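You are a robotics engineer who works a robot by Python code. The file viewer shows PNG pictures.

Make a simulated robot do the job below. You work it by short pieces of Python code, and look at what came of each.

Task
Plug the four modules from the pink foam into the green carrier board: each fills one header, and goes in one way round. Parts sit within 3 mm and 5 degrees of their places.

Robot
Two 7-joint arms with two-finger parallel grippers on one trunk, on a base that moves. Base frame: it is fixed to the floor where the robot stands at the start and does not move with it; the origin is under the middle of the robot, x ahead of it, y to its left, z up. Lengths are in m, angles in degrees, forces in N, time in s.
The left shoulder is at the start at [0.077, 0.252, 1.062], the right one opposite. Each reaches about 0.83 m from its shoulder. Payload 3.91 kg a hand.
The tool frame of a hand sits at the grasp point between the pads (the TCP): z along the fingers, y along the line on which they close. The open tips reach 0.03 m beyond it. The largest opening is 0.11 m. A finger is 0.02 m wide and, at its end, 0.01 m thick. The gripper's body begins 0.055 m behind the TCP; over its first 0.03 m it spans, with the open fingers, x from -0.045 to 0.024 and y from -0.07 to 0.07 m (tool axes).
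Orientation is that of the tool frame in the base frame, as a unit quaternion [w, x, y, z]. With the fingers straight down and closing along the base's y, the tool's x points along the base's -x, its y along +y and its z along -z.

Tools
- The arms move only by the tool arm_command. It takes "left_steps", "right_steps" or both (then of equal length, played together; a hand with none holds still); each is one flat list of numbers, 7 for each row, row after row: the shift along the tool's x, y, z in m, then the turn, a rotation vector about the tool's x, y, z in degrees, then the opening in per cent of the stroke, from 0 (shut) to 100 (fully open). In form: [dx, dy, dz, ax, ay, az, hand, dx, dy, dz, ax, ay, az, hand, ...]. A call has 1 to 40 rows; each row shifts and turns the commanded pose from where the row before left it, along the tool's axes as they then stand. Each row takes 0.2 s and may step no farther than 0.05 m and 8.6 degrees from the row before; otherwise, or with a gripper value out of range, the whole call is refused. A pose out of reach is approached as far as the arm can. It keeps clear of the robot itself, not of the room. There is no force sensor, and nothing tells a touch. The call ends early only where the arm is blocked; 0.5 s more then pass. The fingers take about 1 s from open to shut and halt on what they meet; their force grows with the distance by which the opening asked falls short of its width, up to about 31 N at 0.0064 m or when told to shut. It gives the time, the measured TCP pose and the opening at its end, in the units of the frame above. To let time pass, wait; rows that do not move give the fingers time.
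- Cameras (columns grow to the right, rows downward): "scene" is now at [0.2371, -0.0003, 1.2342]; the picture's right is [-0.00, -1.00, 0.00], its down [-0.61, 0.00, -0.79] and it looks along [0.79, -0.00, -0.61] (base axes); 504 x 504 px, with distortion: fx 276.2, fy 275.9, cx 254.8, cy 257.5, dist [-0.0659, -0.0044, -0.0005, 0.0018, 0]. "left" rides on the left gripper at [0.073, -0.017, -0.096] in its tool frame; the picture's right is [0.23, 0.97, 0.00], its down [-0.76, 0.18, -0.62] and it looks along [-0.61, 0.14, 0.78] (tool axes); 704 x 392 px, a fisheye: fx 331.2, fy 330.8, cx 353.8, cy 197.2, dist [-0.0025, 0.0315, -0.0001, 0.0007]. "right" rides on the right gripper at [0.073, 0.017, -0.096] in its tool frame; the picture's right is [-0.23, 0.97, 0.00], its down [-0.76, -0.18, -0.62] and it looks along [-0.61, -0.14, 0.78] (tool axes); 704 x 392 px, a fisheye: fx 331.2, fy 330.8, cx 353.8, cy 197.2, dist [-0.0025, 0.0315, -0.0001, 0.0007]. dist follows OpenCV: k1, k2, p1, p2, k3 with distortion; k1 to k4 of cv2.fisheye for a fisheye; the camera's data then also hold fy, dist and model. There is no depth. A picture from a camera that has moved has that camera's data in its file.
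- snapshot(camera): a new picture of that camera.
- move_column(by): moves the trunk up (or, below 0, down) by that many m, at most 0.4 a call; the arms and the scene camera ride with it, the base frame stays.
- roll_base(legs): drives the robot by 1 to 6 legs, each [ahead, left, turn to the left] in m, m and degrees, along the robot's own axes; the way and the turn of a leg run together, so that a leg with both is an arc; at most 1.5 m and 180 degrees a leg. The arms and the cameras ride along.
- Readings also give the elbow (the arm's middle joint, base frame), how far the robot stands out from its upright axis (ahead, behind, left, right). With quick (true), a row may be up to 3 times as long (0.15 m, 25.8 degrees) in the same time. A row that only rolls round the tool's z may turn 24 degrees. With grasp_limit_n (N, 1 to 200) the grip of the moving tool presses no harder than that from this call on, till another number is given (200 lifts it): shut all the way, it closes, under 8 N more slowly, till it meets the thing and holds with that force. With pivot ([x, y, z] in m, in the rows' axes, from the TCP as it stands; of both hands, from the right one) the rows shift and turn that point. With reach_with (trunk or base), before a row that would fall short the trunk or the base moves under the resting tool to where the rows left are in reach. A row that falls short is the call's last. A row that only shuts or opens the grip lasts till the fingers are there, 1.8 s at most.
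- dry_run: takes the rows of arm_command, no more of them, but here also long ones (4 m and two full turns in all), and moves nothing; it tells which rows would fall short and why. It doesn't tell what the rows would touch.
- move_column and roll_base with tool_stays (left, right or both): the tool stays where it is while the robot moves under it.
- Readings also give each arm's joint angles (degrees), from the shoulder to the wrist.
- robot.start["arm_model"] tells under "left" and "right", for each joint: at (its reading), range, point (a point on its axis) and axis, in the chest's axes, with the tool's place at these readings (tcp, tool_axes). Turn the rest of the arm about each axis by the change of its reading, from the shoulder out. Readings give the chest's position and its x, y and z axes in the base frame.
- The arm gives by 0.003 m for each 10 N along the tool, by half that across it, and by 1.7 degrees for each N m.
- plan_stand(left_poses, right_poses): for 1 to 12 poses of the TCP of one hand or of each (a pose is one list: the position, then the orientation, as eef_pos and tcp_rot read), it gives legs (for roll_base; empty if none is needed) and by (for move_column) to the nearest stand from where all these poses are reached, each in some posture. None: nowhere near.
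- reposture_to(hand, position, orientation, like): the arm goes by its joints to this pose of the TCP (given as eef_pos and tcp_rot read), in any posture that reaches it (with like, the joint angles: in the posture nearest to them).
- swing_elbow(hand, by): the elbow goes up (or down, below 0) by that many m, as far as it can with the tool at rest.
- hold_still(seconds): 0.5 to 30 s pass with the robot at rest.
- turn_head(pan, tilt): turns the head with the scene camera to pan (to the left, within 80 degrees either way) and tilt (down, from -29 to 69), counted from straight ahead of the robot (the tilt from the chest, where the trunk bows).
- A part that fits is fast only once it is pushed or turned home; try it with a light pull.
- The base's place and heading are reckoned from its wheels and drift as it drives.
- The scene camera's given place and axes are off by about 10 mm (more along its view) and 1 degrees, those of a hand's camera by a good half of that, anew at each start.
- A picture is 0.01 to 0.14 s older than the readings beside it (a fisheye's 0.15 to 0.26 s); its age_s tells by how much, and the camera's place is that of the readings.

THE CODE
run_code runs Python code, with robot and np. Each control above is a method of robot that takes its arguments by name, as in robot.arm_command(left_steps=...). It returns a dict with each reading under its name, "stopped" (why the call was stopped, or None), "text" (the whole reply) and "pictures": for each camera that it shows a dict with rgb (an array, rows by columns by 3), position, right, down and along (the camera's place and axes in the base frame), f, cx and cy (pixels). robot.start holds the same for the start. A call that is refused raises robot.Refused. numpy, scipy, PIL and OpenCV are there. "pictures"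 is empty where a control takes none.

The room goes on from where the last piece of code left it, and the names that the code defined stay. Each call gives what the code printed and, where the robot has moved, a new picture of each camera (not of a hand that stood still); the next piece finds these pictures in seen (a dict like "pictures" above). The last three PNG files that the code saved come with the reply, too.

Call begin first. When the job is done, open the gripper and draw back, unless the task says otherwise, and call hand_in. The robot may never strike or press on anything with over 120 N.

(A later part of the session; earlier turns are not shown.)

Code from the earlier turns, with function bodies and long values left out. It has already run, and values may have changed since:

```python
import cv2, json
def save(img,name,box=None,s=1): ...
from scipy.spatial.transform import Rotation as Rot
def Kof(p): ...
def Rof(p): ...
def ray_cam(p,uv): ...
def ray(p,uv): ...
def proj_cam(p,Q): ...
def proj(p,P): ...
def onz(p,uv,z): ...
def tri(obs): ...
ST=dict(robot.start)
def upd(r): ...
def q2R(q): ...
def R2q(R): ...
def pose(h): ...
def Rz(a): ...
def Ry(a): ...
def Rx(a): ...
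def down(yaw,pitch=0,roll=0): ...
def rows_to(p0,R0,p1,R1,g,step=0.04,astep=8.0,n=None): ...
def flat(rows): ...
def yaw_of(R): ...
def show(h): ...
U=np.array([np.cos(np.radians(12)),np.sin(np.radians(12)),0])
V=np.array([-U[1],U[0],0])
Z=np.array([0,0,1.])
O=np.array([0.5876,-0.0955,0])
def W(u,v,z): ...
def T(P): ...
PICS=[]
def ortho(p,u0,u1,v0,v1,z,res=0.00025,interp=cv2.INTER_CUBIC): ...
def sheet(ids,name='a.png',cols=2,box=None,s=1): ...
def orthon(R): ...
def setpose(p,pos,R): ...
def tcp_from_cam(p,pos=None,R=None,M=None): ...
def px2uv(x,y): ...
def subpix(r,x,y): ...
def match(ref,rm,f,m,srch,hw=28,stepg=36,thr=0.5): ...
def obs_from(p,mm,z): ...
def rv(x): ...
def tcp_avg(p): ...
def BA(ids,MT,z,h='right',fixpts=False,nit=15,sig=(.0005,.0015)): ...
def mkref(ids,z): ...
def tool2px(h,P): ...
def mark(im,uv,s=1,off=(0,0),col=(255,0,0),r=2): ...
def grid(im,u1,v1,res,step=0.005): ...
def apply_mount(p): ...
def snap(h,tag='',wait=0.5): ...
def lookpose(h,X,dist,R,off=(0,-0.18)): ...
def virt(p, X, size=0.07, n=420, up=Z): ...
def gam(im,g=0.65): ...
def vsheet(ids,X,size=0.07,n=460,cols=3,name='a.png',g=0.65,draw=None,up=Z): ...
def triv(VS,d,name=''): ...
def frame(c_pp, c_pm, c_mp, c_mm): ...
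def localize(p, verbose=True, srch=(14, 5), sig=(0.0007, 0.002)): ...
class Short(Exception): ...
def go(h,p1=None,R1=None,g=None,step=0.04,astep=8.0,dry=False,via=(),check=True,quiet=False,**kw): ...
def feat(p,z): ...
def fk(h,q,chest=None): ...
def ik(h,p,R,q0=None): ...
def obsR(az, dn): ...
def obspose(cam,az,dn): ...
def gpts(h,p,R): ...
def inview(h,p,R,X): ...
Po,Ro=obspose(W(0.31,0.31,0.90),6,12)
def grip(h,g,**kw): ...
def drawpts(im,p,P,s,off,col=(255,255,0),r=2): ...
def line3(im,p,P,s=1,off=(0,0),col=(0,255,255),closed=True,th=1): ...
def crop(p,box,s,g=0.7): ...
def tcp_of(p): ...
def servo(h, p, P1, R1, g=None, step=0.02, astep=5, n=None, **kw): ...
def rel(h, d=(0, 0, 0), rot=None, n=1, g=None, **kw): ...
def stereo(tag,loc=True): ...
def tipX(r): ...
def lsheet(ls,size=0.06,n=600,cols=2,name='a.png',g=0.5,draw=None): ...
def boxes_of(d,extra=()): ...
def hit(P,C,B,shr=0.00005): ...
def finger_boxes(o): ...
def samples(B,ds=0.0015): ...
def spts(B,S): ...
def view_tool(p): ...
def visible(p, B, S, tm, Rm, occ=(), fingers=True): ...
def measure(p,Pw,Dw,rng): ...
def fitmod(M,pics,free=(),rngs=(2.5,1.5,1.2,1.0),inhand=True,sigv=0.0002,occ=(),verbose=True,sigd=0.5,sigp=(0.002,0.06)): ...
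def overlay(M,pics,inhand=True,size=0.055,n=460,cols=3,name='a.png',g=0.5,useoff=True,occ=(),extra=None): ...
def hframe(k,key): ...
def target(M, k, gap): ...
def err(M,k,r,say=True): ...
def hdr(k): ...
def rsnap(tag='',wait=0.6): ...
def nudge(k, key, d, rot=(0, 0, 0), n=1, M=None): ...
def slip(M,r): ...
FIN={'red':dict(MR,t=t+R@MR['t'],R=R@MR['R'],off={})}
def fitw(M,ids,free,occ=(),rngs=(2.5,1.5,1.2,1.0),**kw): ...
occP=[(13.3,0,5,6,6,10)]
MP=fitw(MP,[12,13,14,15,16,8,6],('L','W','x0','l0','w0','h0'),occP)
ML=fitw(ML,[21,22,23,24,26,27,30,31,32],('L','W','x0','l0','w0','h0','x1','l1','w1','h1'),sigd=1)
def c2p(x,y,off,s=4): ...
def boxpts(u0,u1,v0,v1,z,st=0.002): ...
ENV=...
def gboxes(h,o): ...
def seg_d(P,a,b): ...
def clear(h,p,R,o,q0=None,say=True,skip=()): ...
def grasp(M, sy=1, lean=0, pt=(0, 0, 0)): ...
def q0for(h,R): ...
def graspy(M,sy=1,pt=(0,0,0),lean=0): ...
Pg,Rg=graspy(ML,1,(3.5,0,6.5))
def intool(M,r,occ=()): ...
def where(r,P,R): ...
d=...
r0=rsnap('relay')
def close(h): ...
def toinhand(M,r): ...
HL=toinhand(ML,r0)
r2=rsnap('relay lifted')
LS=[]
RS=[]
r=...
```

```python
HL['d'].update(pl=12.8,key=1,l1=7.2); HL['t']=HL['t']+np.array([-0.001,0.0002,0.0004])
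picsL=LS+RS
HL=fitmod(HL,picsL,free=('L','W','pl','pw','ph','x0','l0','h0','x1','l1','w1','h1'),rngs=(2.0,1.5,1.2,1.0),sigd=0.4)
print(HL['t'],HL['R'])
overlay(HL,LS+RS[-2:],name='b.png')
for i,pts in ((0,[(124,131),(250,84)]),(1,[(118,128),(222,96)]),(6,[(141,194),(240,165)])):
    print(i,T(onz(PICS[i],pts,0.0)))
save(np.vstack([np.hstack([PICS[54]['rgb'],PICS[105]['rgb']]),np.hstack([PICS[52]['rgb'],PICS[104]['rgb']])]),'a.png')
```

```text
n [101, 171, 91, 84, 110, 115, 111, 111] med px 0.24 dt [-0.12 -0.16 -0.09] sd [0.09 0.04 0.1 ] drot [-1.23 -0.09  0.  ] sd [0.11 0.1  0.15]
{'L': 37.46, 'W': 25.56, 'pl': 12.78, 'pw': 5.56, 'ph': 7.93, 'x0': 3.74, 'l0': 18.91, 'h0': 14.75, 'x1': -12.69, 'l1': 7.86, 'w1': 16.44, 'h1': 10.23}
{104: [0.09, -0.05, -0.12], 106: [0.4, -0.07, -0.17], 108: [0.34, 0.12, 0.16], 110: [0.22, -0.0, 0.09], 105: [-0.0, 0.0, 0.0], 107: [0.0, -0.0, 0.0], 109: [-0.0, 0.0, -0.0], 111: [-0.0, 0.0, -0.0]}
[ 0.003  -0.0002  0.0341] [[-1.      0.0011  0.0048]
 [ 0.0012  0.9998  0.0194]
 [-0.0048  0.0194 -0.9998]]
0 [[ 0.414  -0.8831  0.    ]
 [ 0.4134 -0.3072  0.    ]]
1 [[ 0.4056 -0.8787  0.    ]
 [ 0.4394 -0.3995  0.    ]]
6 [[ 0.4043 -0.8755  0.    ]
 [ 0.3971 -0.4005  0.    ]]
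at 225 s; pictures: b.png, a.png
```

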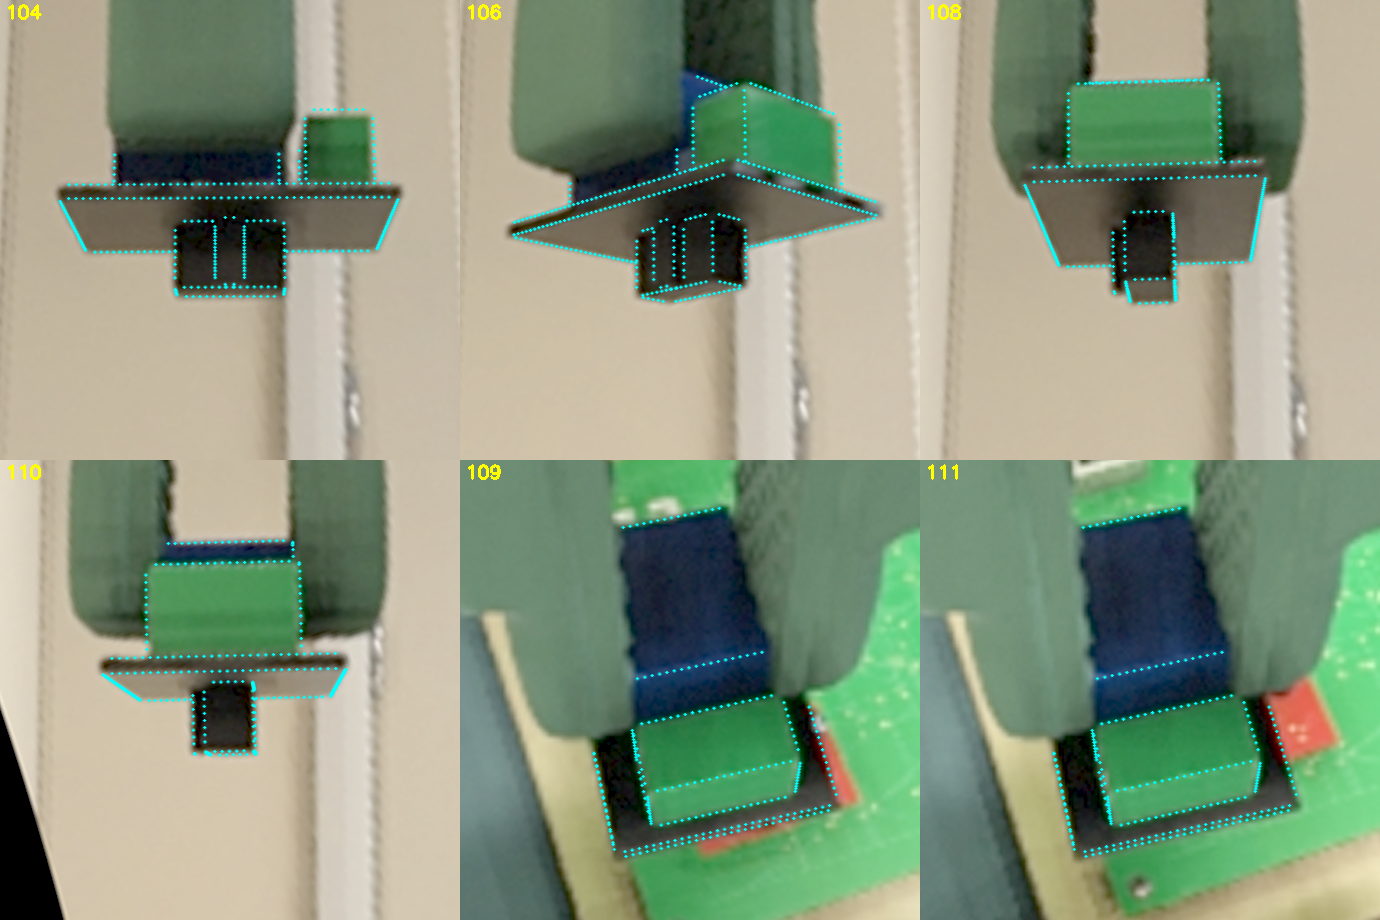

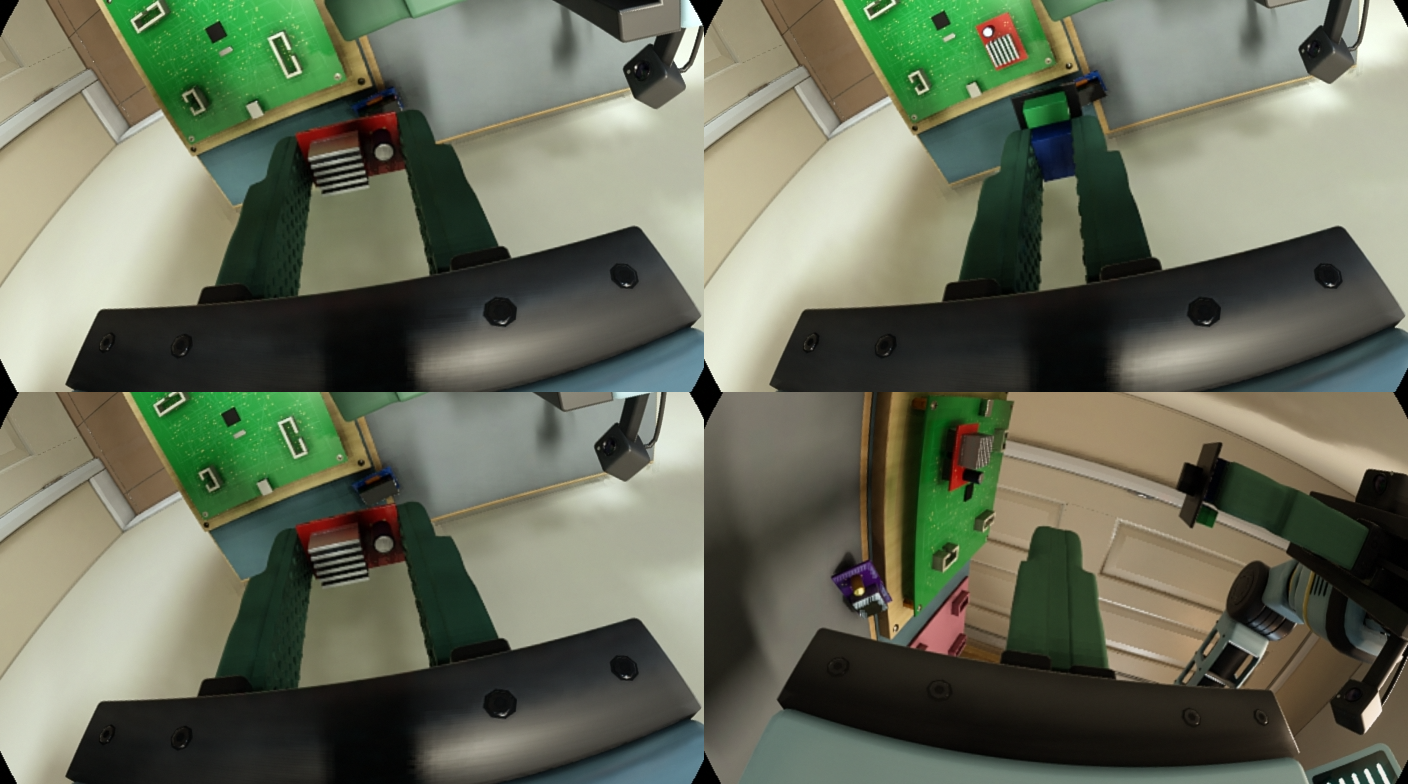

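```python
pl_=PICS[104]; X=onz(PICS[54],[(658,108),(686,88),(642,70)],0.912); t,R=tcp_of(PICS[53]); print(((X-t)@R).round(3))
P,R=target(HL,'B',0.02); print(T(P),yaw_of(R)); clear('right',P,R,0.015,q0for('right',R))
go('right',P,R,via=[(W(0.24,0.08,0.94),down(-100)),(W(0.245,0.06,0.92),down(-168))])
l,r=stereo('relay over B'); err(HL,'B',r)
servo('right',r,*target(HL,'B',0.006),step=0.005); l2,r2=stereo('relay over B'); err(HL,'B',r2)
picsL+= [l,r,l2,r2]
HL2=fitmod(HL,picsL,rngs=(1.5,1.2,1.0))
overlay(HL,[l,r,l2,r2],extra=hdr('B'),n=640,cols=2,g=0.6,useoff=False)
```

```text
[[ 0.101 -0.018 -0.119]
 [ 0.096 -0.023 -0.142]
 [ 0.073 -0.015 -0.106]]
[0.2662 0.0551 0.8949] -168.29467070527147
right ik 0.0 [  91.   32.  -69.   98. -110.  101.   61.] table 65.5 umax 0.376 {}
right t 227.8 uvz [266.8  53.5 892.4] yaw -168.2 err [ 0.5 -1.6 -2.5] 0.34 open 0.0144 q [124.3, 31.3, -114.6, 98.4, -85.4, 70.0, 64.6]
pic 112 left relay over B
pic 113 right relay over B
  loc 112 139 med px 0.19 d mm [-0.45 -0.28  0.69] deg [ 0.02 -0.03  0.12]
  loc 113 119 med px 0.13 d mm [-0.59  0.52 -0.67] deg [ 0.02 -0.07  0.01]
  plug end: along 0.56 across 1.19 height 17.37 mm | rot [-0.3   0.12  0.15]
right t 229.1 uvz [266.8  54.9 881.6] yaw -168.7 err [ 0.5 -0.2  0.7] 0.57 open 0.0144
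pic 114 left relay over B
pic 115 right relay over B
  loc 114 143 med px 0.19 d mm [-0.58  0.01  0.89] deg [ 0.01 -0.07  0.13]
  loc 115 105 med px 0.15 d mm [-0.08  0.44  0.22] deg [-0.02  0.    0.01]
  plug end: along -0.36 across 0.36 height 6.50 mm | rot [ 0.21  0.12 -0.34]
n [102, 178, 96, 91, 114, 123, 121, 118, 76, 122, 92, 120] med px 0.29 dt [ 0.02  0.03 -0.05] sd [0.03 0.03 0.07] drot [-0.09 -0.02  0.05] sd [0.1  0.08 0.13]
{}
{104: [0.13, -0.06, -0.16], 106: [0.4, -0.07, -0.22], 108: [0.32, 0.1, 0.1], 110: [0.2, -0.03, 0.06], 105: [0.0, -0.0, 0.0], 107: [0.0, -0.0, 0.0], 109: [-0.0, 0.0, -0.0], 111: [-0.0, 0.0, -0.0], 112: [0.13, -0.03, 0.03], 113: [0.0, -0.0, -0.0], 114: [0.12, -0.1, 0.25], 115: [0.0, -0.0, -0.0]}
at 230 s; pictures: scene, right, a.png
```

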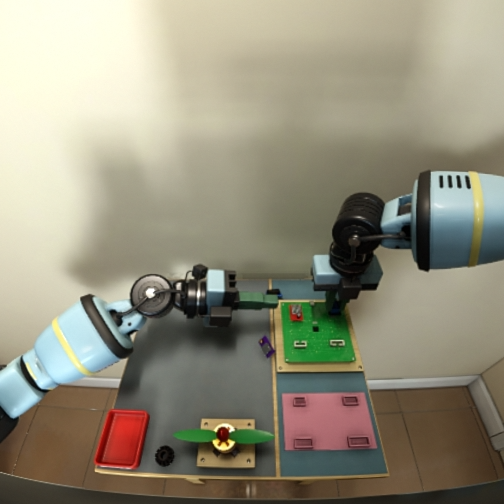

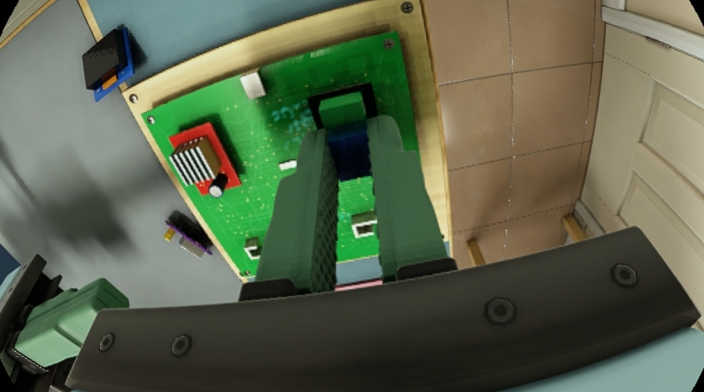

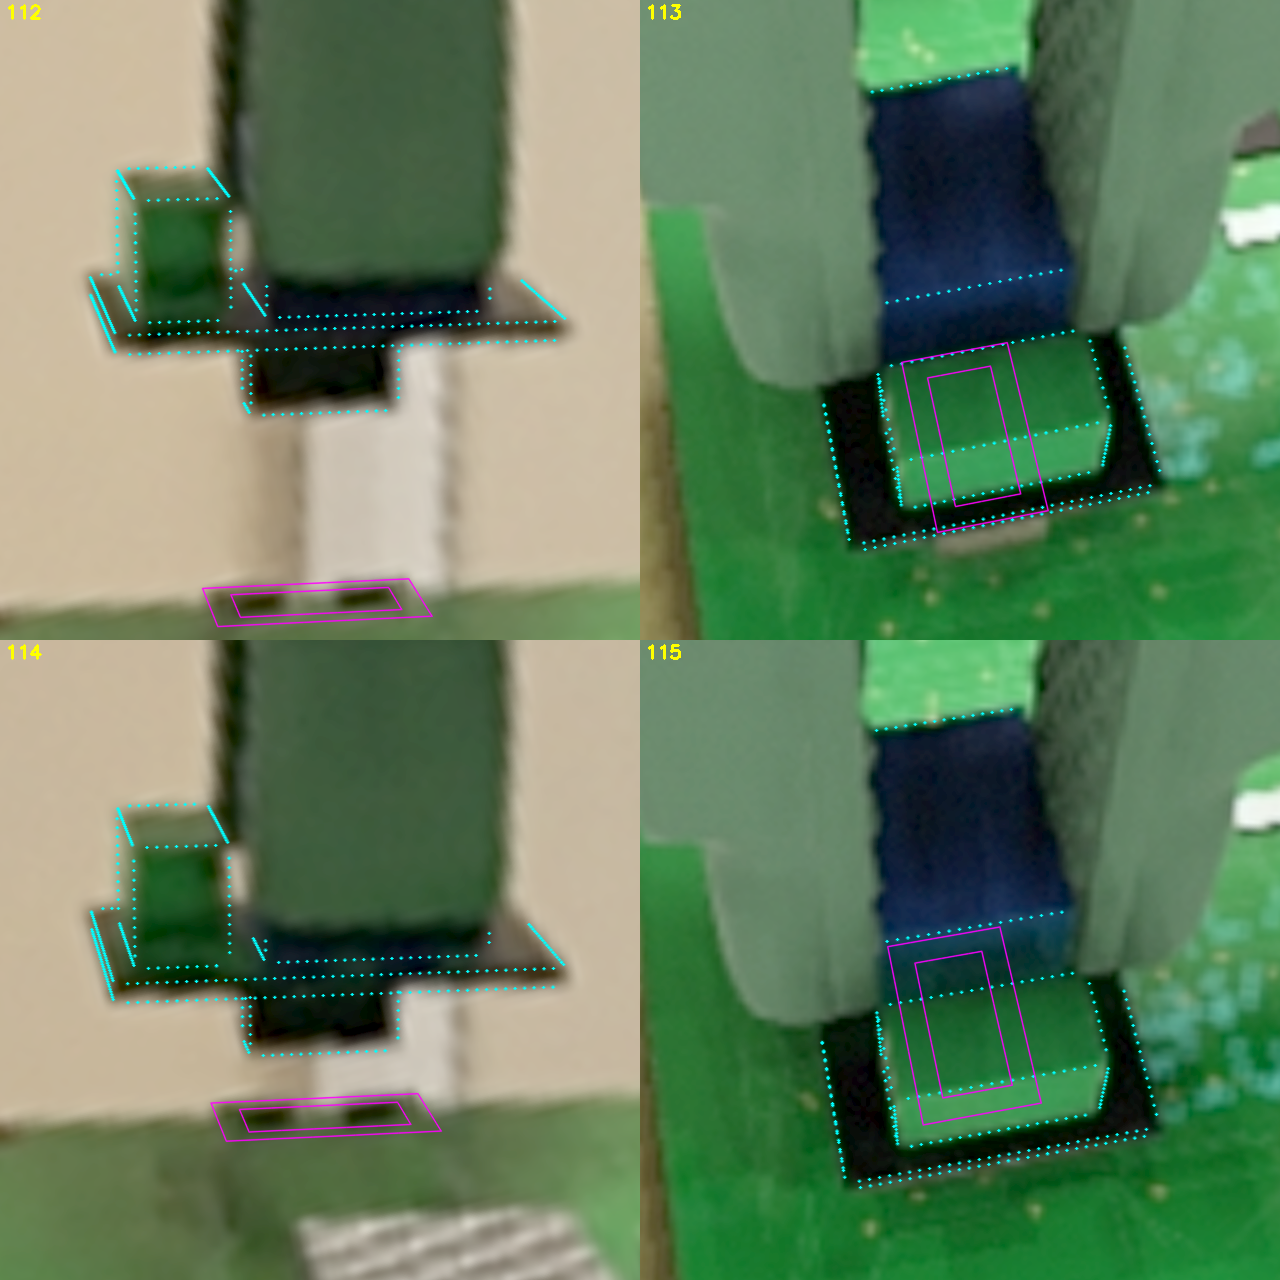

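```python
HL=HL2
def align(M,k,r,maxit=12):
    key=M['d']['key']; e,a=err(M,k,r)
    for it in range(maxit):
        lat=abs(e[0])<0.22 and abs(e[1])<0.16
        if lat and e[2]<1.1: break
        hz=0.7 if (abs(e[0])<0.45 and abs(e[1])<0.35) else 1.6
        dz=-min(max(e[2]-hz,0),max(1.2,0.5*(e[2]-hz)))
        rot=-a*0.8 if (abs(a).max()>0.45 and e[2]>2) else (0,0,0)
        nudge(k,key,[-0.75*e[0],-0.75*e[1],dz],rot,M=M,n=2); r=rsnap(); e,a=err(M,k,r)
    return r,e
def press(M,k,e,lag,lagmax,nmax=14,step=1.2):
    key=M['d']['key']
    for it in range(nmax):
        h0=e[2]; rr=nudge(k,key,[0,0,-step],M=M,n=2); r=rsnap(); e,a=err(M,k,r); m=slip(M,r)
        lag+=step-(h0-e[2]); print('lag mm %.2f'%lag)
        if lag>lagmax or rr.get('stopped') or np.linalg.norm(m['t']-M['t'])>0.001: break
        if e[2]>-0.6 and lag>1.5: print('on the rim?'); break
    return r,e,lag
r,e=align(HL,'B',r2); slip(HL,r)
```

```text
plug end: along -0.38 across 0.37 height 6.55 mm | rot [ 0.12  0.1  -0.28]
pic 116 right 
  plug end: along -0.28 across 0.31 height 4.53 mm | rot [ 0.11  0.15 -0.3 ]
pic 117 right 
  plug end: along 0.22 across 0.18 height 3.10 mm | rot [ 0.15  0.11 -0.27]
pic 118 right 
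  plug end: along 0.23 across 0.18 height 2.06 mm | rot [ 0.14  0.13 -0.27]
pic 119 right 
  plug end: along 0.14 across 0.01 height 0.72 mm | rot [ 0.14  0.14 -0.26]
   in-hand shift mm [ 0.12 -0.   -0.03] deg [-0.33  0.63 -0.17]
at 235 s; pictures: scene, right
```

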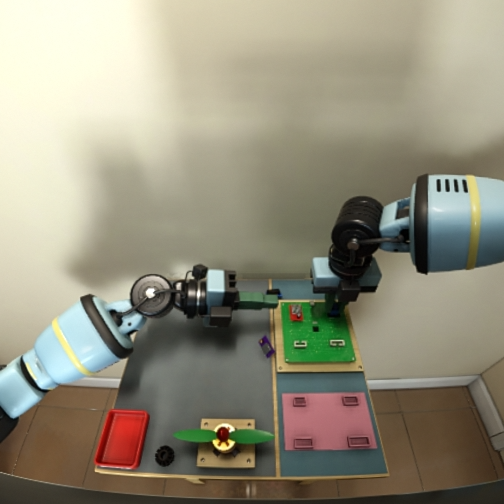

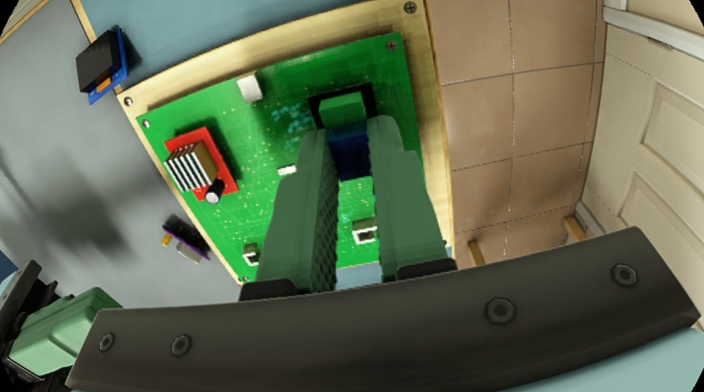

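```python
r,e,lag=press(HL,'B',e,0,8.0)
l,r=stereo('B in')
overlay(HL,[l,r],extra=hdr('B'),n=640,cols=2,g=0.6,useoff=False)
```

```text
pic 120 right 
  plug end: along 0.23 across -0.11 height -0.07 mm | rot [ 0.15  0.14 -0.28]
   in-hand shift mm [ 0.15  0.02 -0.09] deg [-0.3   0.71 -0.11]
lag mm 0.41
pic 121 right 
  plug end: along 0.18 across -0.09 height -1.04 mm | rot [ 0.22  0.14 -0.28]
   in-hand shift mm [ 0.18 -0.01 -0.19] deg [-0.27  0.65 -0.33]
lag mm 0.64
pic 122 right 
  plug end: along -0.05 across -0.01 height -1.50 mm | rot [ 0.2  -0.03 -0.28]
   in-hand shift mm [ 0.19  0.01 -0.19] deg [-0.33  0.7  -0.24]
lag mm 1.38
pic 123 right 
  plug end: along -0.14 across 0.01 height -1.57 mm | rot [ 0.12  0.21 -0.24]
   in-hand shift mm [ 0.14  0.   -0.14] deg [-0.28  0.61 -0.27]
lag mm 2.51
pic 124 right 
  plug end: along -0.08 across -0.09 height -1.85 mm | rot [ 0.24  0.17 -0.28]
   in-hand shift mm [ 0.19  0.04 -0.16] deg [-0.22  0.81 -0.13]
lag mm 3.43
pic 125 right 
  plug end: along -0.24 across 0.00 height -2.28 mm | rot [ 0.13  0.29 -0.22]
   in-hand shift mm [ 0.16  0.07 -0.09] deg [-0.18  0.83 -0.  ]
lag mm 4.20
pic 126 right 
  plug end: along -0.14 across -0.13 height -3.38 mm | rot [ 0.32  0.23 -0.25]
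   in-hand shift mm [ 0.12  0.01 -0.09] deg [-0.34  0.76 -0.27]
lag mm 4.30
pic 127 right 
  plug end: along -0.13 across -0.12 height -3.84 mm | rot [ 0.31  0.28 -0.26]
   in-hand shift mm [ 0.11  0.03 -0.11] deg [-0.15  0.62 -0.25]
lag mm 5.04
pic 128 right 
  plug end: along -0.12 across -0.13 height -4.00 mm | rot [ 0.34  0.27 -0.27]
   in-hand shift mm [ 0.14  0.03 -0.16] deg [-0.17  0.72 -0.34]
lag mm 6.08
pic 129 right 
  plug end: along -0.15 across -0.12 height -6.46 mm | rot [ 0.31  0.26 -0.23]
   in-hand shift mm [ 0.16  0.02 -0.23] deg [-0.07  0.83 -0.44]
lag mm 4.82
pic 130 right 
  plug end: along -0.07 across -0.14 height -7.83 mm | rot [ 0.29  0.35 -0.24]
   in-hand shift mm [ 0.2   0.05 -0.27] deg [ 0.1   0.86 -0.38]
lag mm 4.65
pic 131 right 
  plug end: along -0.13 across -0.10 height -7.75 mm | rot [ 0.1   0.3  -0.19]
   in-hand shift mm [ 0.12  0.01 -0.14] deg [-0.2   0.79 -0.41]
lag mm 5.92
pic 132 right 
  plug end: along -0.13 across -0.09 height -7.77 mm | rot [ 0.09  0.31 -0.22]
   in-hand shift mm [ 0.11  0.02 -0.14] deg [-0.08  0.75 -0.39]
lag mm 7.11
pic 133 right 
  plug end: along -0.14 across -0.10 height -7.77 mm | rot [ 0.08  0.31 -0.21]
   in-hand shift mm [ 0.13  0.1  -0.14] deg [-0.24  0.86 -0.06]
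lag mm 8.31
pic 134 left B in
pic 135 right B in
  loc 134 146 med px 0.22 d mm [-0.26  0.22  0.34] deg [ 0.05 -0.02  0.01]
  loc 135 98 med px 0.14 d mm [-0.1   0.13 -0.39] deg [ 0.02 -0.14  0.07]
at 251 s; pictures: scene, right, a.png
```

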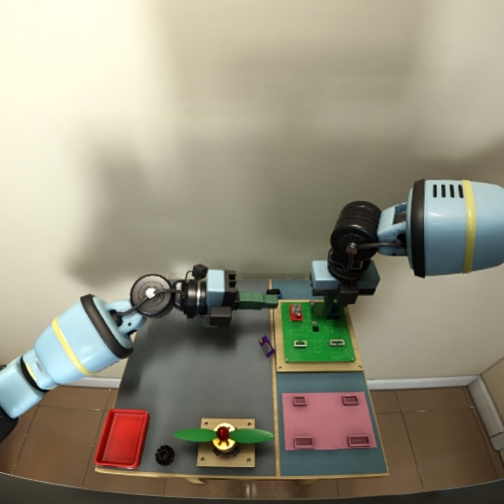

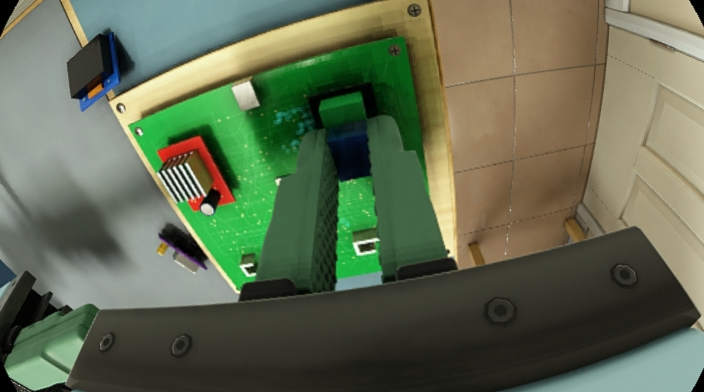

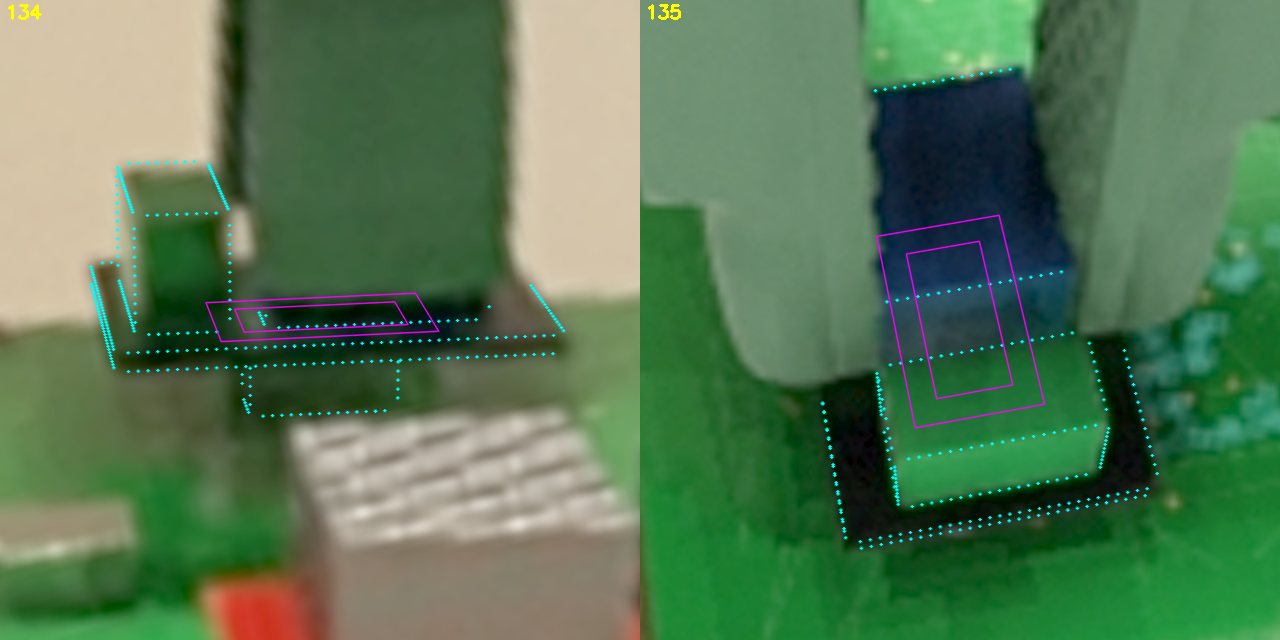

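```python
def pulltest(M,k,e,lag):
    key=M['d']['key']
    for dz in (lag-2,2,1,0.8,-2.8):
        h0=e[2]; nudge(k,key,[0,0,dz],M=M,n=3); r=rsnap(); e,a=err(M,k,r)
        lag+=-dz-(h0-e[2]); print('lag mm %.2f'%lag)
    return r,e,lag
r,e,lag=pulltest(HL,'B',e,lag)
assert e[2]<-7.5
t,R=tcp_of(r); FIN['relay']=dict(HL,t=t+R@HL['t'],R=R@HL['R'],off={})
grip('right',24)
rel('right',0.02*Z,n=3); rel('right',0.02*Z-0.005*U,n=2)
l,r=stereo('B done')
m=fitmod(FIN['relay'],[l,r],inhand=False,rngs=(1.5,1.0)); print(T(m['t']),T(FIN['relay']['t']))
overlay(FIN['relay'],[l,r],inhand=False,n=640,cols=2,g=0.6)
ENV['relay']=boxpts(.25,.289,.041,.068,.849); ENV.pop('hB')
```

```text
pic 136 right 
  plug end: along -0.20 across -0.06 height -7.63 mm | rot [ 0.13  0.22 -0.21]
lag mm 2.14
pic 137 right 
  plug end: along -0.19 across -0.03 height -7.62 mm | rot [ 0.1   0.15 -0.24]
lag mm 0.15
pic 138 right 
  plug end: along -0.19 across -0.03 height -7.65 mm | rot [ 0.03  0.11 -0.25]
lag mm -0.88
pic 139 right 
  plug end: along -0.21 across -0.02 height -7.63 mm | rot [ 0.03  0.11 -0.25]
lag mm -1.65
pic 140 right 
  plug end: along -0.16 across -0.04 height -7.67 mm | rot [-0.03  0.13 -0.24]
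lag mm 1.10
right opening 0.0262
right t 259.9 uvz [264.6  55.9 886.2] yaw -168.6 open 0.0262
right t 260.7 uvz [258.3  54.8 906.6] yaw -168.7 open 0.0262
pic 141 left B done
pic 142 right B done
  loc 141 137 med px 0.18 d mm [-0.68  0.25 -1.04] deg [ 0.03 -0.06  0.18]
  loc 142 157 med px 0.13 d mm [ 0.69 -0.22  0.38] deg [-0.02 -0.08  0.08]
n [164, 193] med px 0.24 dt [ 0.05 -0.05 -0.09] sd [0.15 0.2  0.2 ] drot [-0.57  0.26 -0.09] sd [0.31 0.25 0.18]
{}
{141: [0.06, 0.03, -0.04], 142: [-0.06, -0.03, 0.04]}
[0.2696 0.0547 0.833 ] [0.2696 0.0547 0.8331]
at 261 s; pictures: scene, right, a.png
```

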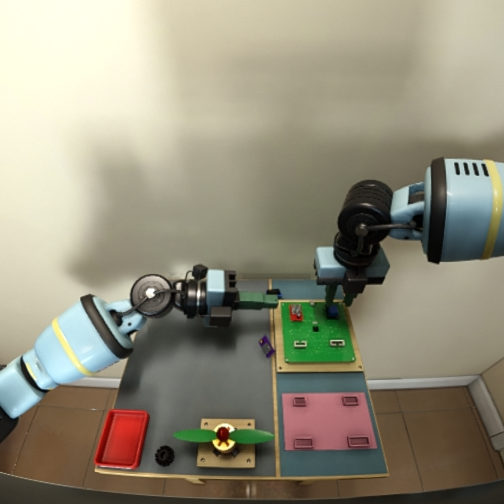

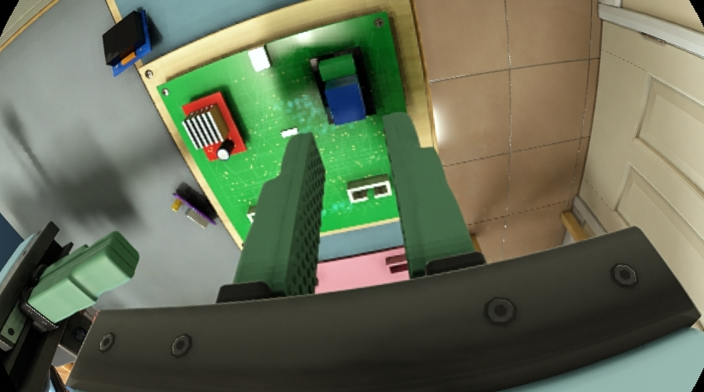

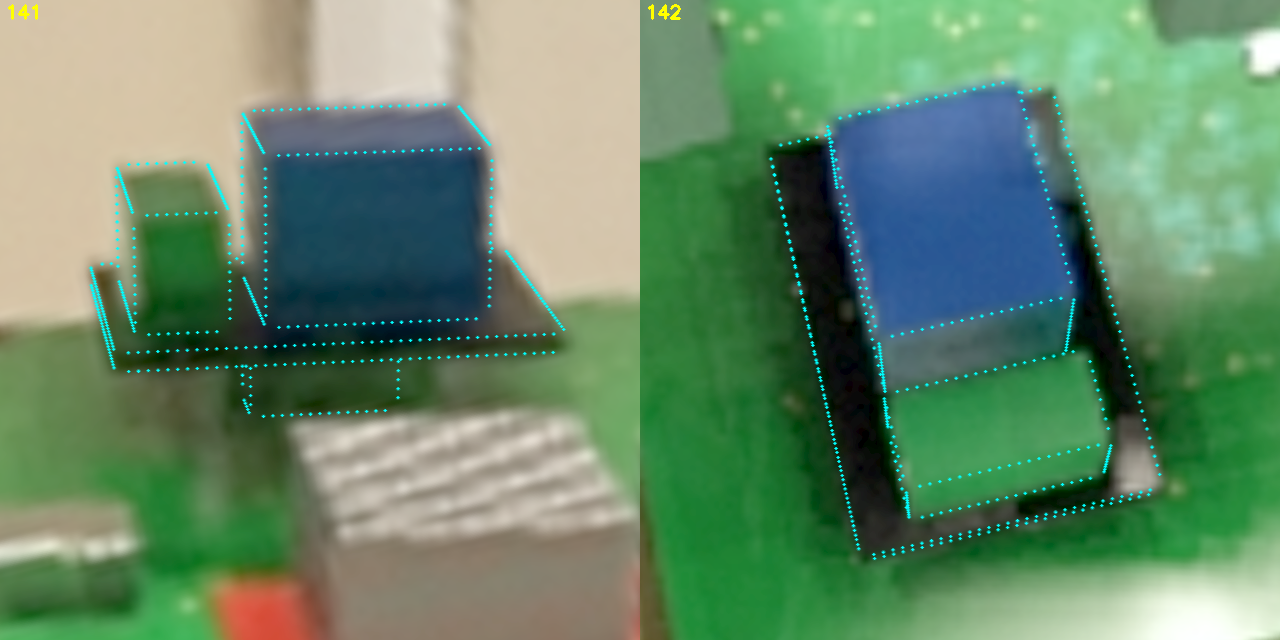

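```python
out=[]
for z in (0.801,0.811):
    A=np.array([ortho(PICS[i],0.15,0.24,0.15,0.215,z,0.0002) for i in (12,13,14,15,16,8,33,7)])
    out.append(grid(gam(np.median(A,0).astype(np.uint8)),0.24,0.215,0.0002,0.005))
save(np.hstack(out),'a.png',None,1.8)
# finger outline in the tool frame, seen from the side
def planeview(l,ax,off,size=0.07,n=700):
    t,R=view_tool(l); s=(np.arange(n)-n/2)*size/n; a,b=np.meshgrid(s,s+0.01)
    P=np.zeros((n,n,3)); P[...,ax]=a; P[...,2]=b; P[...,1-ax]=off
    uv=proj(l,P.reshape(-1,3)@R.T+t).reshape(n,n,2).astype(np.float32); im=gam(cv2.remap(l['rgb'],uv[...,0],uv[...,1],cv2.INTER_CUBIC)).copy()
    for k in range(-30,35,5): x=int(n/2+k/1e3*n/size); cv2.line(im,(x,0),(x,n),(255,0,0) if k%10==0 else (255,200,200),1); cv2.putText(im,str(k),(x+2,12),0,0.4,(255,0,0),1)
    for k in (0,10,20,25,28,30): y=int(n/2+(k/1e3-0.01)*n/size); cv2.line(im,(0,y),(n,y),(255,0,0),1); cv2.putText(im,str(k),(2,y-2),0,0.4,(255,0,0),1)
    return im
save(np.hstack([planeview(PICS[110],1,0.0),planeview(PICS[53],0,0.024)]),'b.png')
```

```text
at 261 s; pictures: a.png, b.png
```

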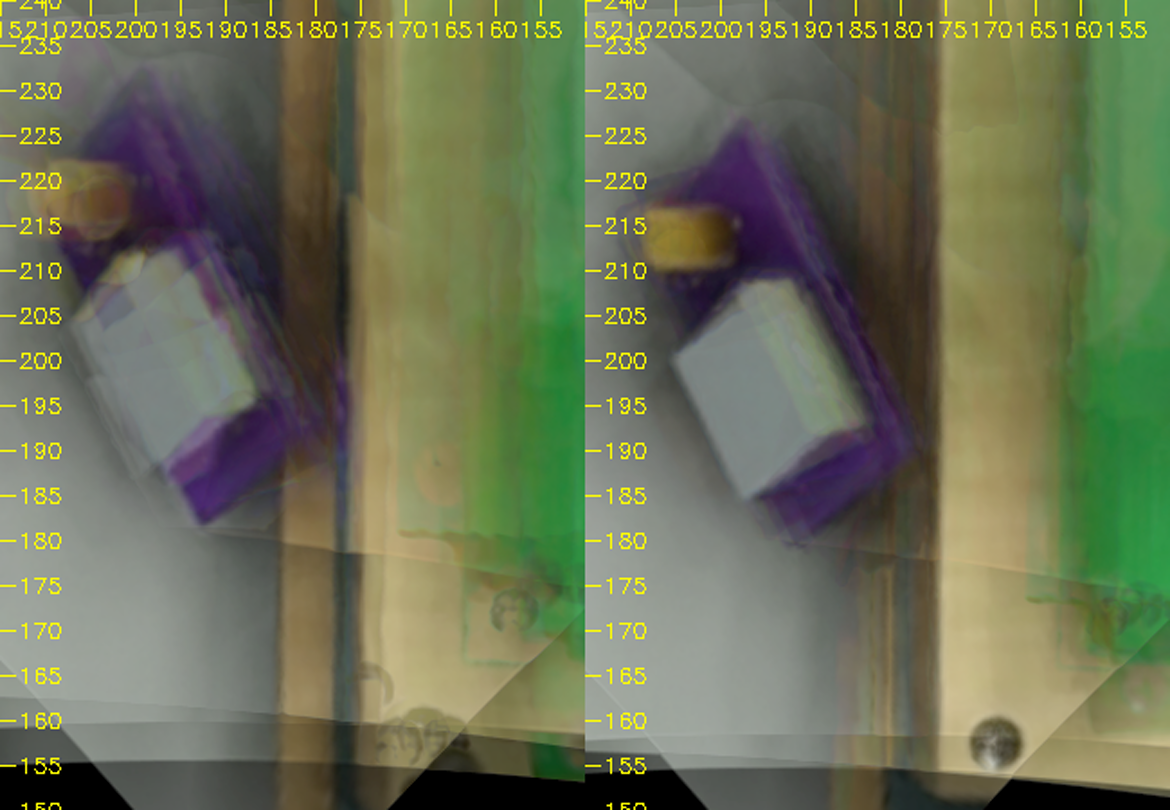

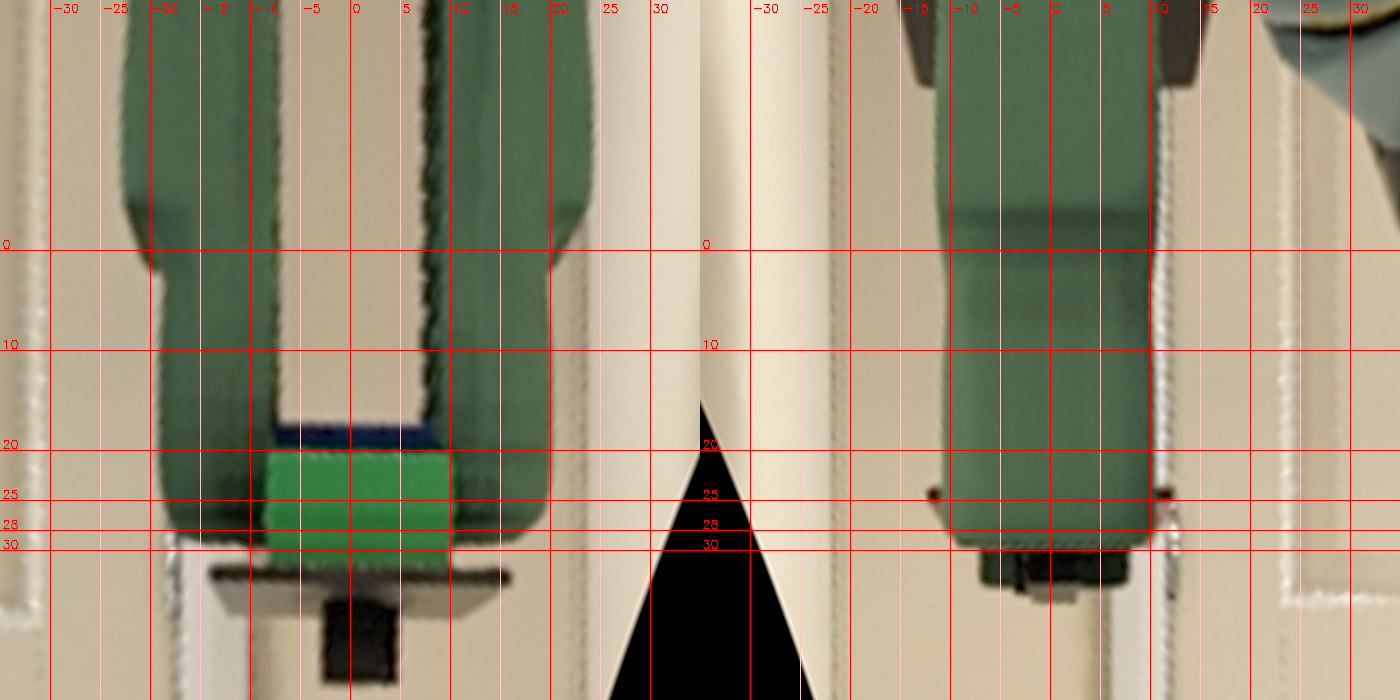

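```python
ENV['wood']=boxpts(.150,.3125,.009,.1755,.8115)
go('right',W(0.22,0.06,0.94),down(-168))
go('left',W(0.27,0.47,1.02),obsR(6,35),via=[(Po+0.06*Z+0.08*V,Ro)])
MP['d'].update(pl=18)
Pg,Rg=grasp(MP,-1,0,(0,-2.5,-1.8))
clear('right',Pg,Rg,0.044,np.array([125,0,-110,90,-100,100,150]))
go('right',Pg,Rg,via=[(W(0.20,0.17,0.93),down(-225)),(Pg-0.05*Rg[:,2]+0.02*Z,Rg)],dry=True)
```

```text
right t 262.1 uvz [222.   60.7 941.7] yaw -167.7 err [2.  0.7 1.7] 0.46 open 0.0262 q [131.4, 34.7, -112.7, 109.9, -82.1, 73.4, 71.1]
left t 264.2 uvz [ 268.1  471.2 1018.7] yaw -161.5 err [-1.9  1.2 -1.3] 0.59 open 0.0003 q [78.7, 61.7, -44.8, 99.4, -59.9, 70.6, 33.5]
right ik 0.0 [ 112.  -12. -119.   84. -104.  102.  162.] table 1.5 umax 0.249 {'wood': (0.2, 1), 'board': (12.9, 1)}
every row is in reach
at 264 s; pictures: scene, right, left
```

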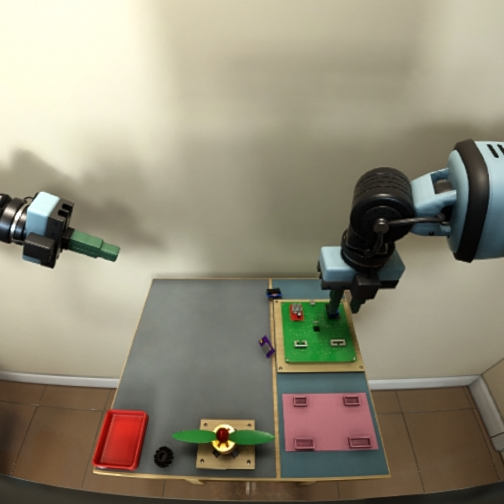

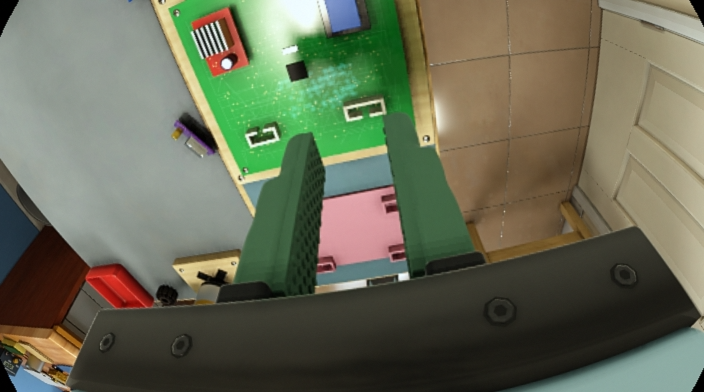

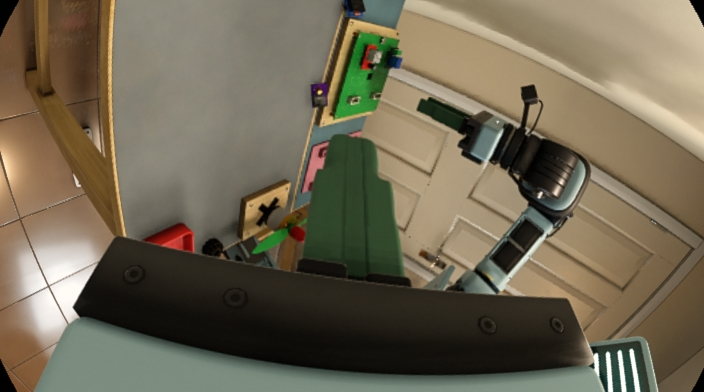

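```python
Pg,Rg=grasp(MP,-1,0,(1.0,-2.3,-1.8))
go('right',Pg-0.05*Rg[:,2]+0.02*Z,Rg,via=[(W(0.20,0.17,0.93),down(-225))],g=41)
clear('right',*pose('right'),0.045)
go('right',Pg-0.02*Rg[:,2],Rg); clear('right',*pose('right'),0.045)
r=rsnap('purple pre'); where(r,Pg,Rg); intool(MP,r,occP)
overlay(MP,[r],inhand=False,n=700,cols=1,g=0.6,useoff=False,size=0.08,occ=occP)
```

```text
right t 268.1 uvz [180.4 241.4 884.6] yaw 127.1 err [-0.5  0.9 -1.7] 0.56 open 0.0457 q [116.3, -15.4, -113.9, 83.5, -99.5, 107.6, 163.0]
right ik 0.0 [ 116.  -16. -114.   83.  -99.  108.  163.] table 55.7 umax 0.234 {}
right t 269.0 uvz [192.  220.5 845.2] yaw 128.4 err [ 1.9 -1.5  0.6] 0.44 open 0.0457 q [112.9, -13.6, -118.0, 82.7, -103.2, 103.6, 161.6]
right ik 0.0 [ 113.  -13. -118.   83. -103.  104.  162.] table 16.5 umax 0.245 {'wood': (18.6, 1), 'board': (24.6, 1)}
pic 143 right purple pre
  off target in tool axes [  1.6   -2.01 -19.05] [ 0.34 -0.16 -0.5 ]
  fit shift [ 0.06  0.01 -0.32] module in tool [-4.01  3.19 45.49] axis z [-0.    -0.004 -1.   ] axis x [ 0.011 -1.     0.004]
at 270 s; pictures: scene, right, a.png
```

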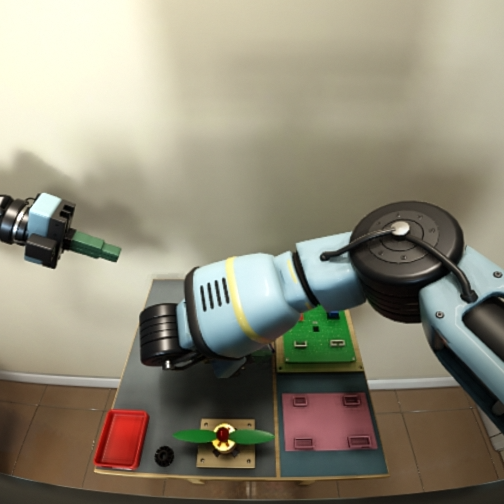

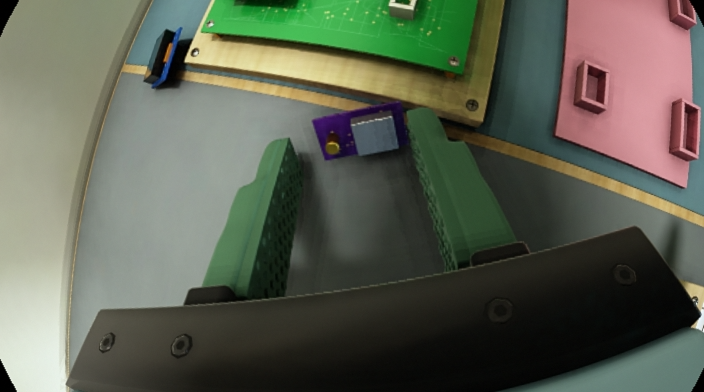

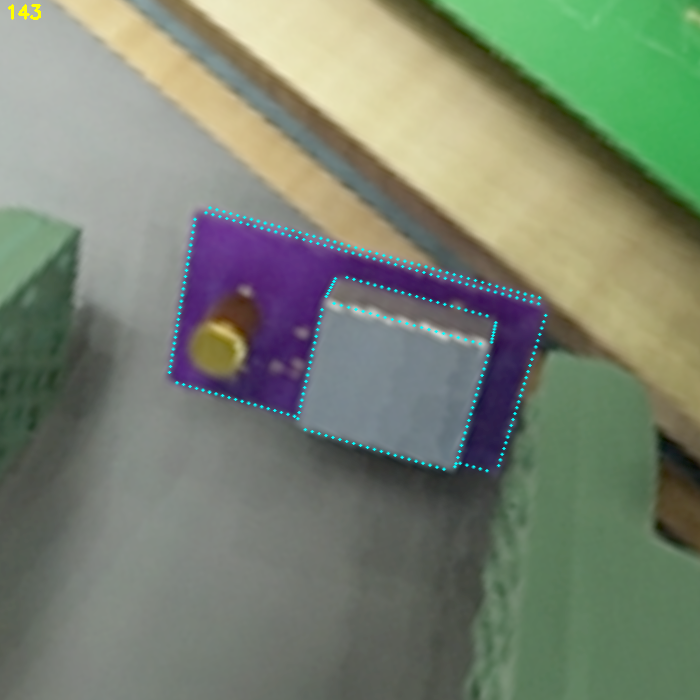

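```python
def creep(r,Pg,Rg,backs,tol=0.45,M=None,occ=()):
    for b in backs:
        for it in range(3):
            t,R=tcp_of(r); d=(t-(Pg-b*Rg[:,2]))@Rg*1e3
            if it>0 and abs(d[0])<2*tol and abs(d[1])<tol and abs(d[2])<1.5*tol: break
            dw=-(Rg@d)/1e3*(1 if it==0 else 0.8)
            a=Rot.from_matrix(Rg@R.T).as_rotvec(); rot=np.degrees(a) if np.degrees(np.linalg.norm(a))>0.6 else None
            rel('right',dw,rot,n=max(2,int(np.linalg.norm(dw)/0.003))); r=rsnap('creep'); where(r,Pg,Rg)
    return r
r=creep(r,Pg,Rg,(0.009,0.004,0.0))
intool(MP,r,occP)
overlay(MP,[r],inhand=False,n=700,cols=1,g=0.6,useoff=False,size=0.08,occ=occP)
```

```text
right t 270.5 uvz [193.6 217.  837.2] yaw 127.9 open 0.0457
pic 144 right creep
  off target in tool axes [-0.27  0.1  -9.85] [-0.09 -0.15 -0.1 ]
right t 271.6 uvz [193.9 214.5 836.9] yaw 127.9 open 0.0457
pic 145 right creep
  off target in tool axes [ 0.62  0.58 -9.25] [ 0.   -0.31 -0.02]
right t 272.7 uvz [193.9 214.5 837. ] yaw 127.9 open 0.0457
pic 146 right creep
  off target in tool axes [ 0.41  0.64 -9.22] [-0.02 -0.17 -0.08]
right t 274.0 uvz [195.3 213.9 831.7] yaw 128.1 open 0.0457
pic 147 right creep
  off target in tool axes [-0.41 -0.65 -3.49] [-0.04 -0.16 -0.08]
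right t 275.1 uvz [195.3 213.9 831.8] yaw 127.9 open 0.0457
pic 148 right creep
  off target in tool axes [-0.4  -0.66 -3.53] [-0.04 -0.16 -0.08]
right t 276.2 uvz [194.2 210.4 832.6] yaw 127.9 open 0.0457
pic 149 right creep
  off target in tool axes [ 0.08  0.62 -3.2 ] [-0.03 -0.23 -0.03]
right t 277.5 uvz [194.7 210.2 831.5] yaw 127.9 open 0.0457
pic 150 right creep
  off target in tool axes [ 0.91  0.67 -0.91] [-0.01 -0.18 -0.07]
right t 278.5 uvz [196.1 209.8 830.7] yaw 127.9 open 0.0457
pic 151 right creep
  off target in tool axes [ 0.34  0.65 -0.34] [-0.04 -0.12 -0.13]
right t 279.9 uvz [195.5 211.  829.5] yaw 127.4 open 0.0457
pic 152 right creep
  off target in tool axes [-0.76 -0.67  0.12] [-0.18  0.02  0.33]
  fit shift [ 0.18  0.01 -0.56] module in tool [-1.88  1.43 26.54] axis z [-0.007  0.008 -1.   ] axis x [-0.003 -1.    -0.008]
at 280 s; pictures: scene, right, a.png
```

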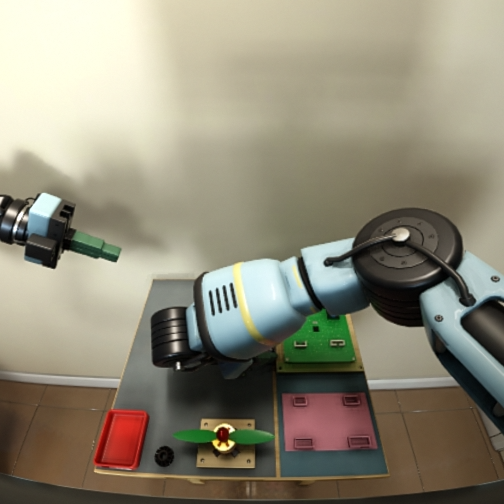

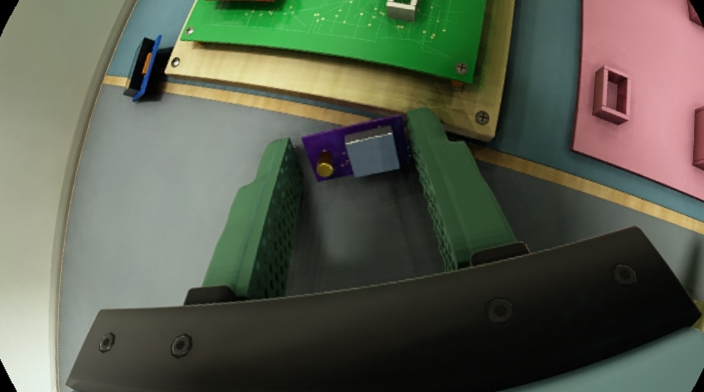

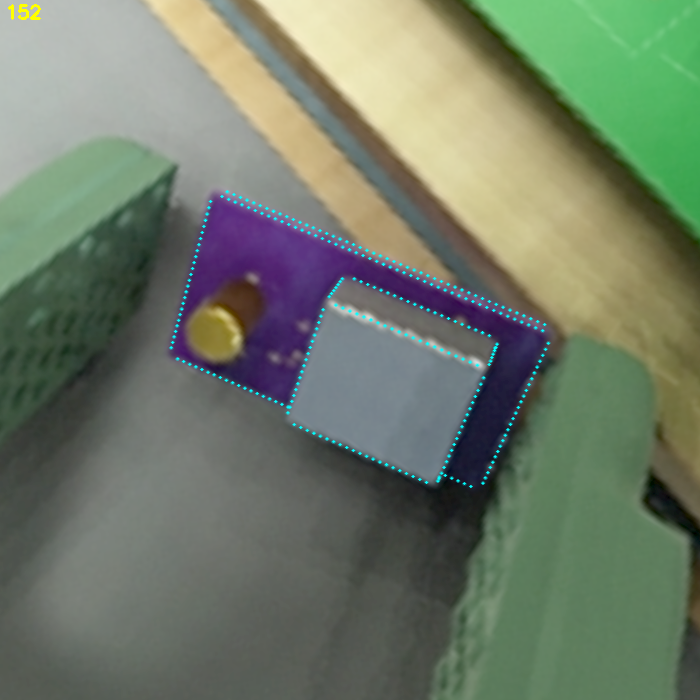

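```python
grip('right',0,grasp_limit_n=7); upd(robot.hold_still(seconds=0.6)); print(ST['right_opening'])
r1=rsnap('purple light'); HP_=toinhand(MP,r1); HP_['t'][1]=0; HP_['occ']=occP; m=slip(HP_,r1)
if ST['right_opening']>0.037:
    rel('right',0.012*V+0.003*U+0.0015*Z,n=5); r=rsnap('purple slid'); m=slip(HP_,r); print(ST['right_opening']); where(r,Pg,Rg); print(T(tcp_of(r)[0]-tcp_of(r1)[0]+O))
overlay(HP_,[r1,r],n=640,cols=2,g=0.6,useoff=False,size=0.08,occ=occP)
```

```text
right opening 0.0396
0.0396
pic 153 right purple light
   in-hand shift mm [-0.01  0.02  0.21] deg [-0.96 -0.08 -0.51]
right t 283.7 uvz [199.5 223.7 830.2] yaw 127.4 open 0.0396
pic 154 right purple slid
   in-hand shift mm [-0.02 -0.02  0.24] deg [-0.78 -0.31 -0.86]
0.0396
  off target in tool axes [-7.39 -9.24 -7.14] [-0.15 -0.02  0.3 ]
[0.0033 0.0127 0.0006]
at 284 s; pictures: scene, right, a.png
```

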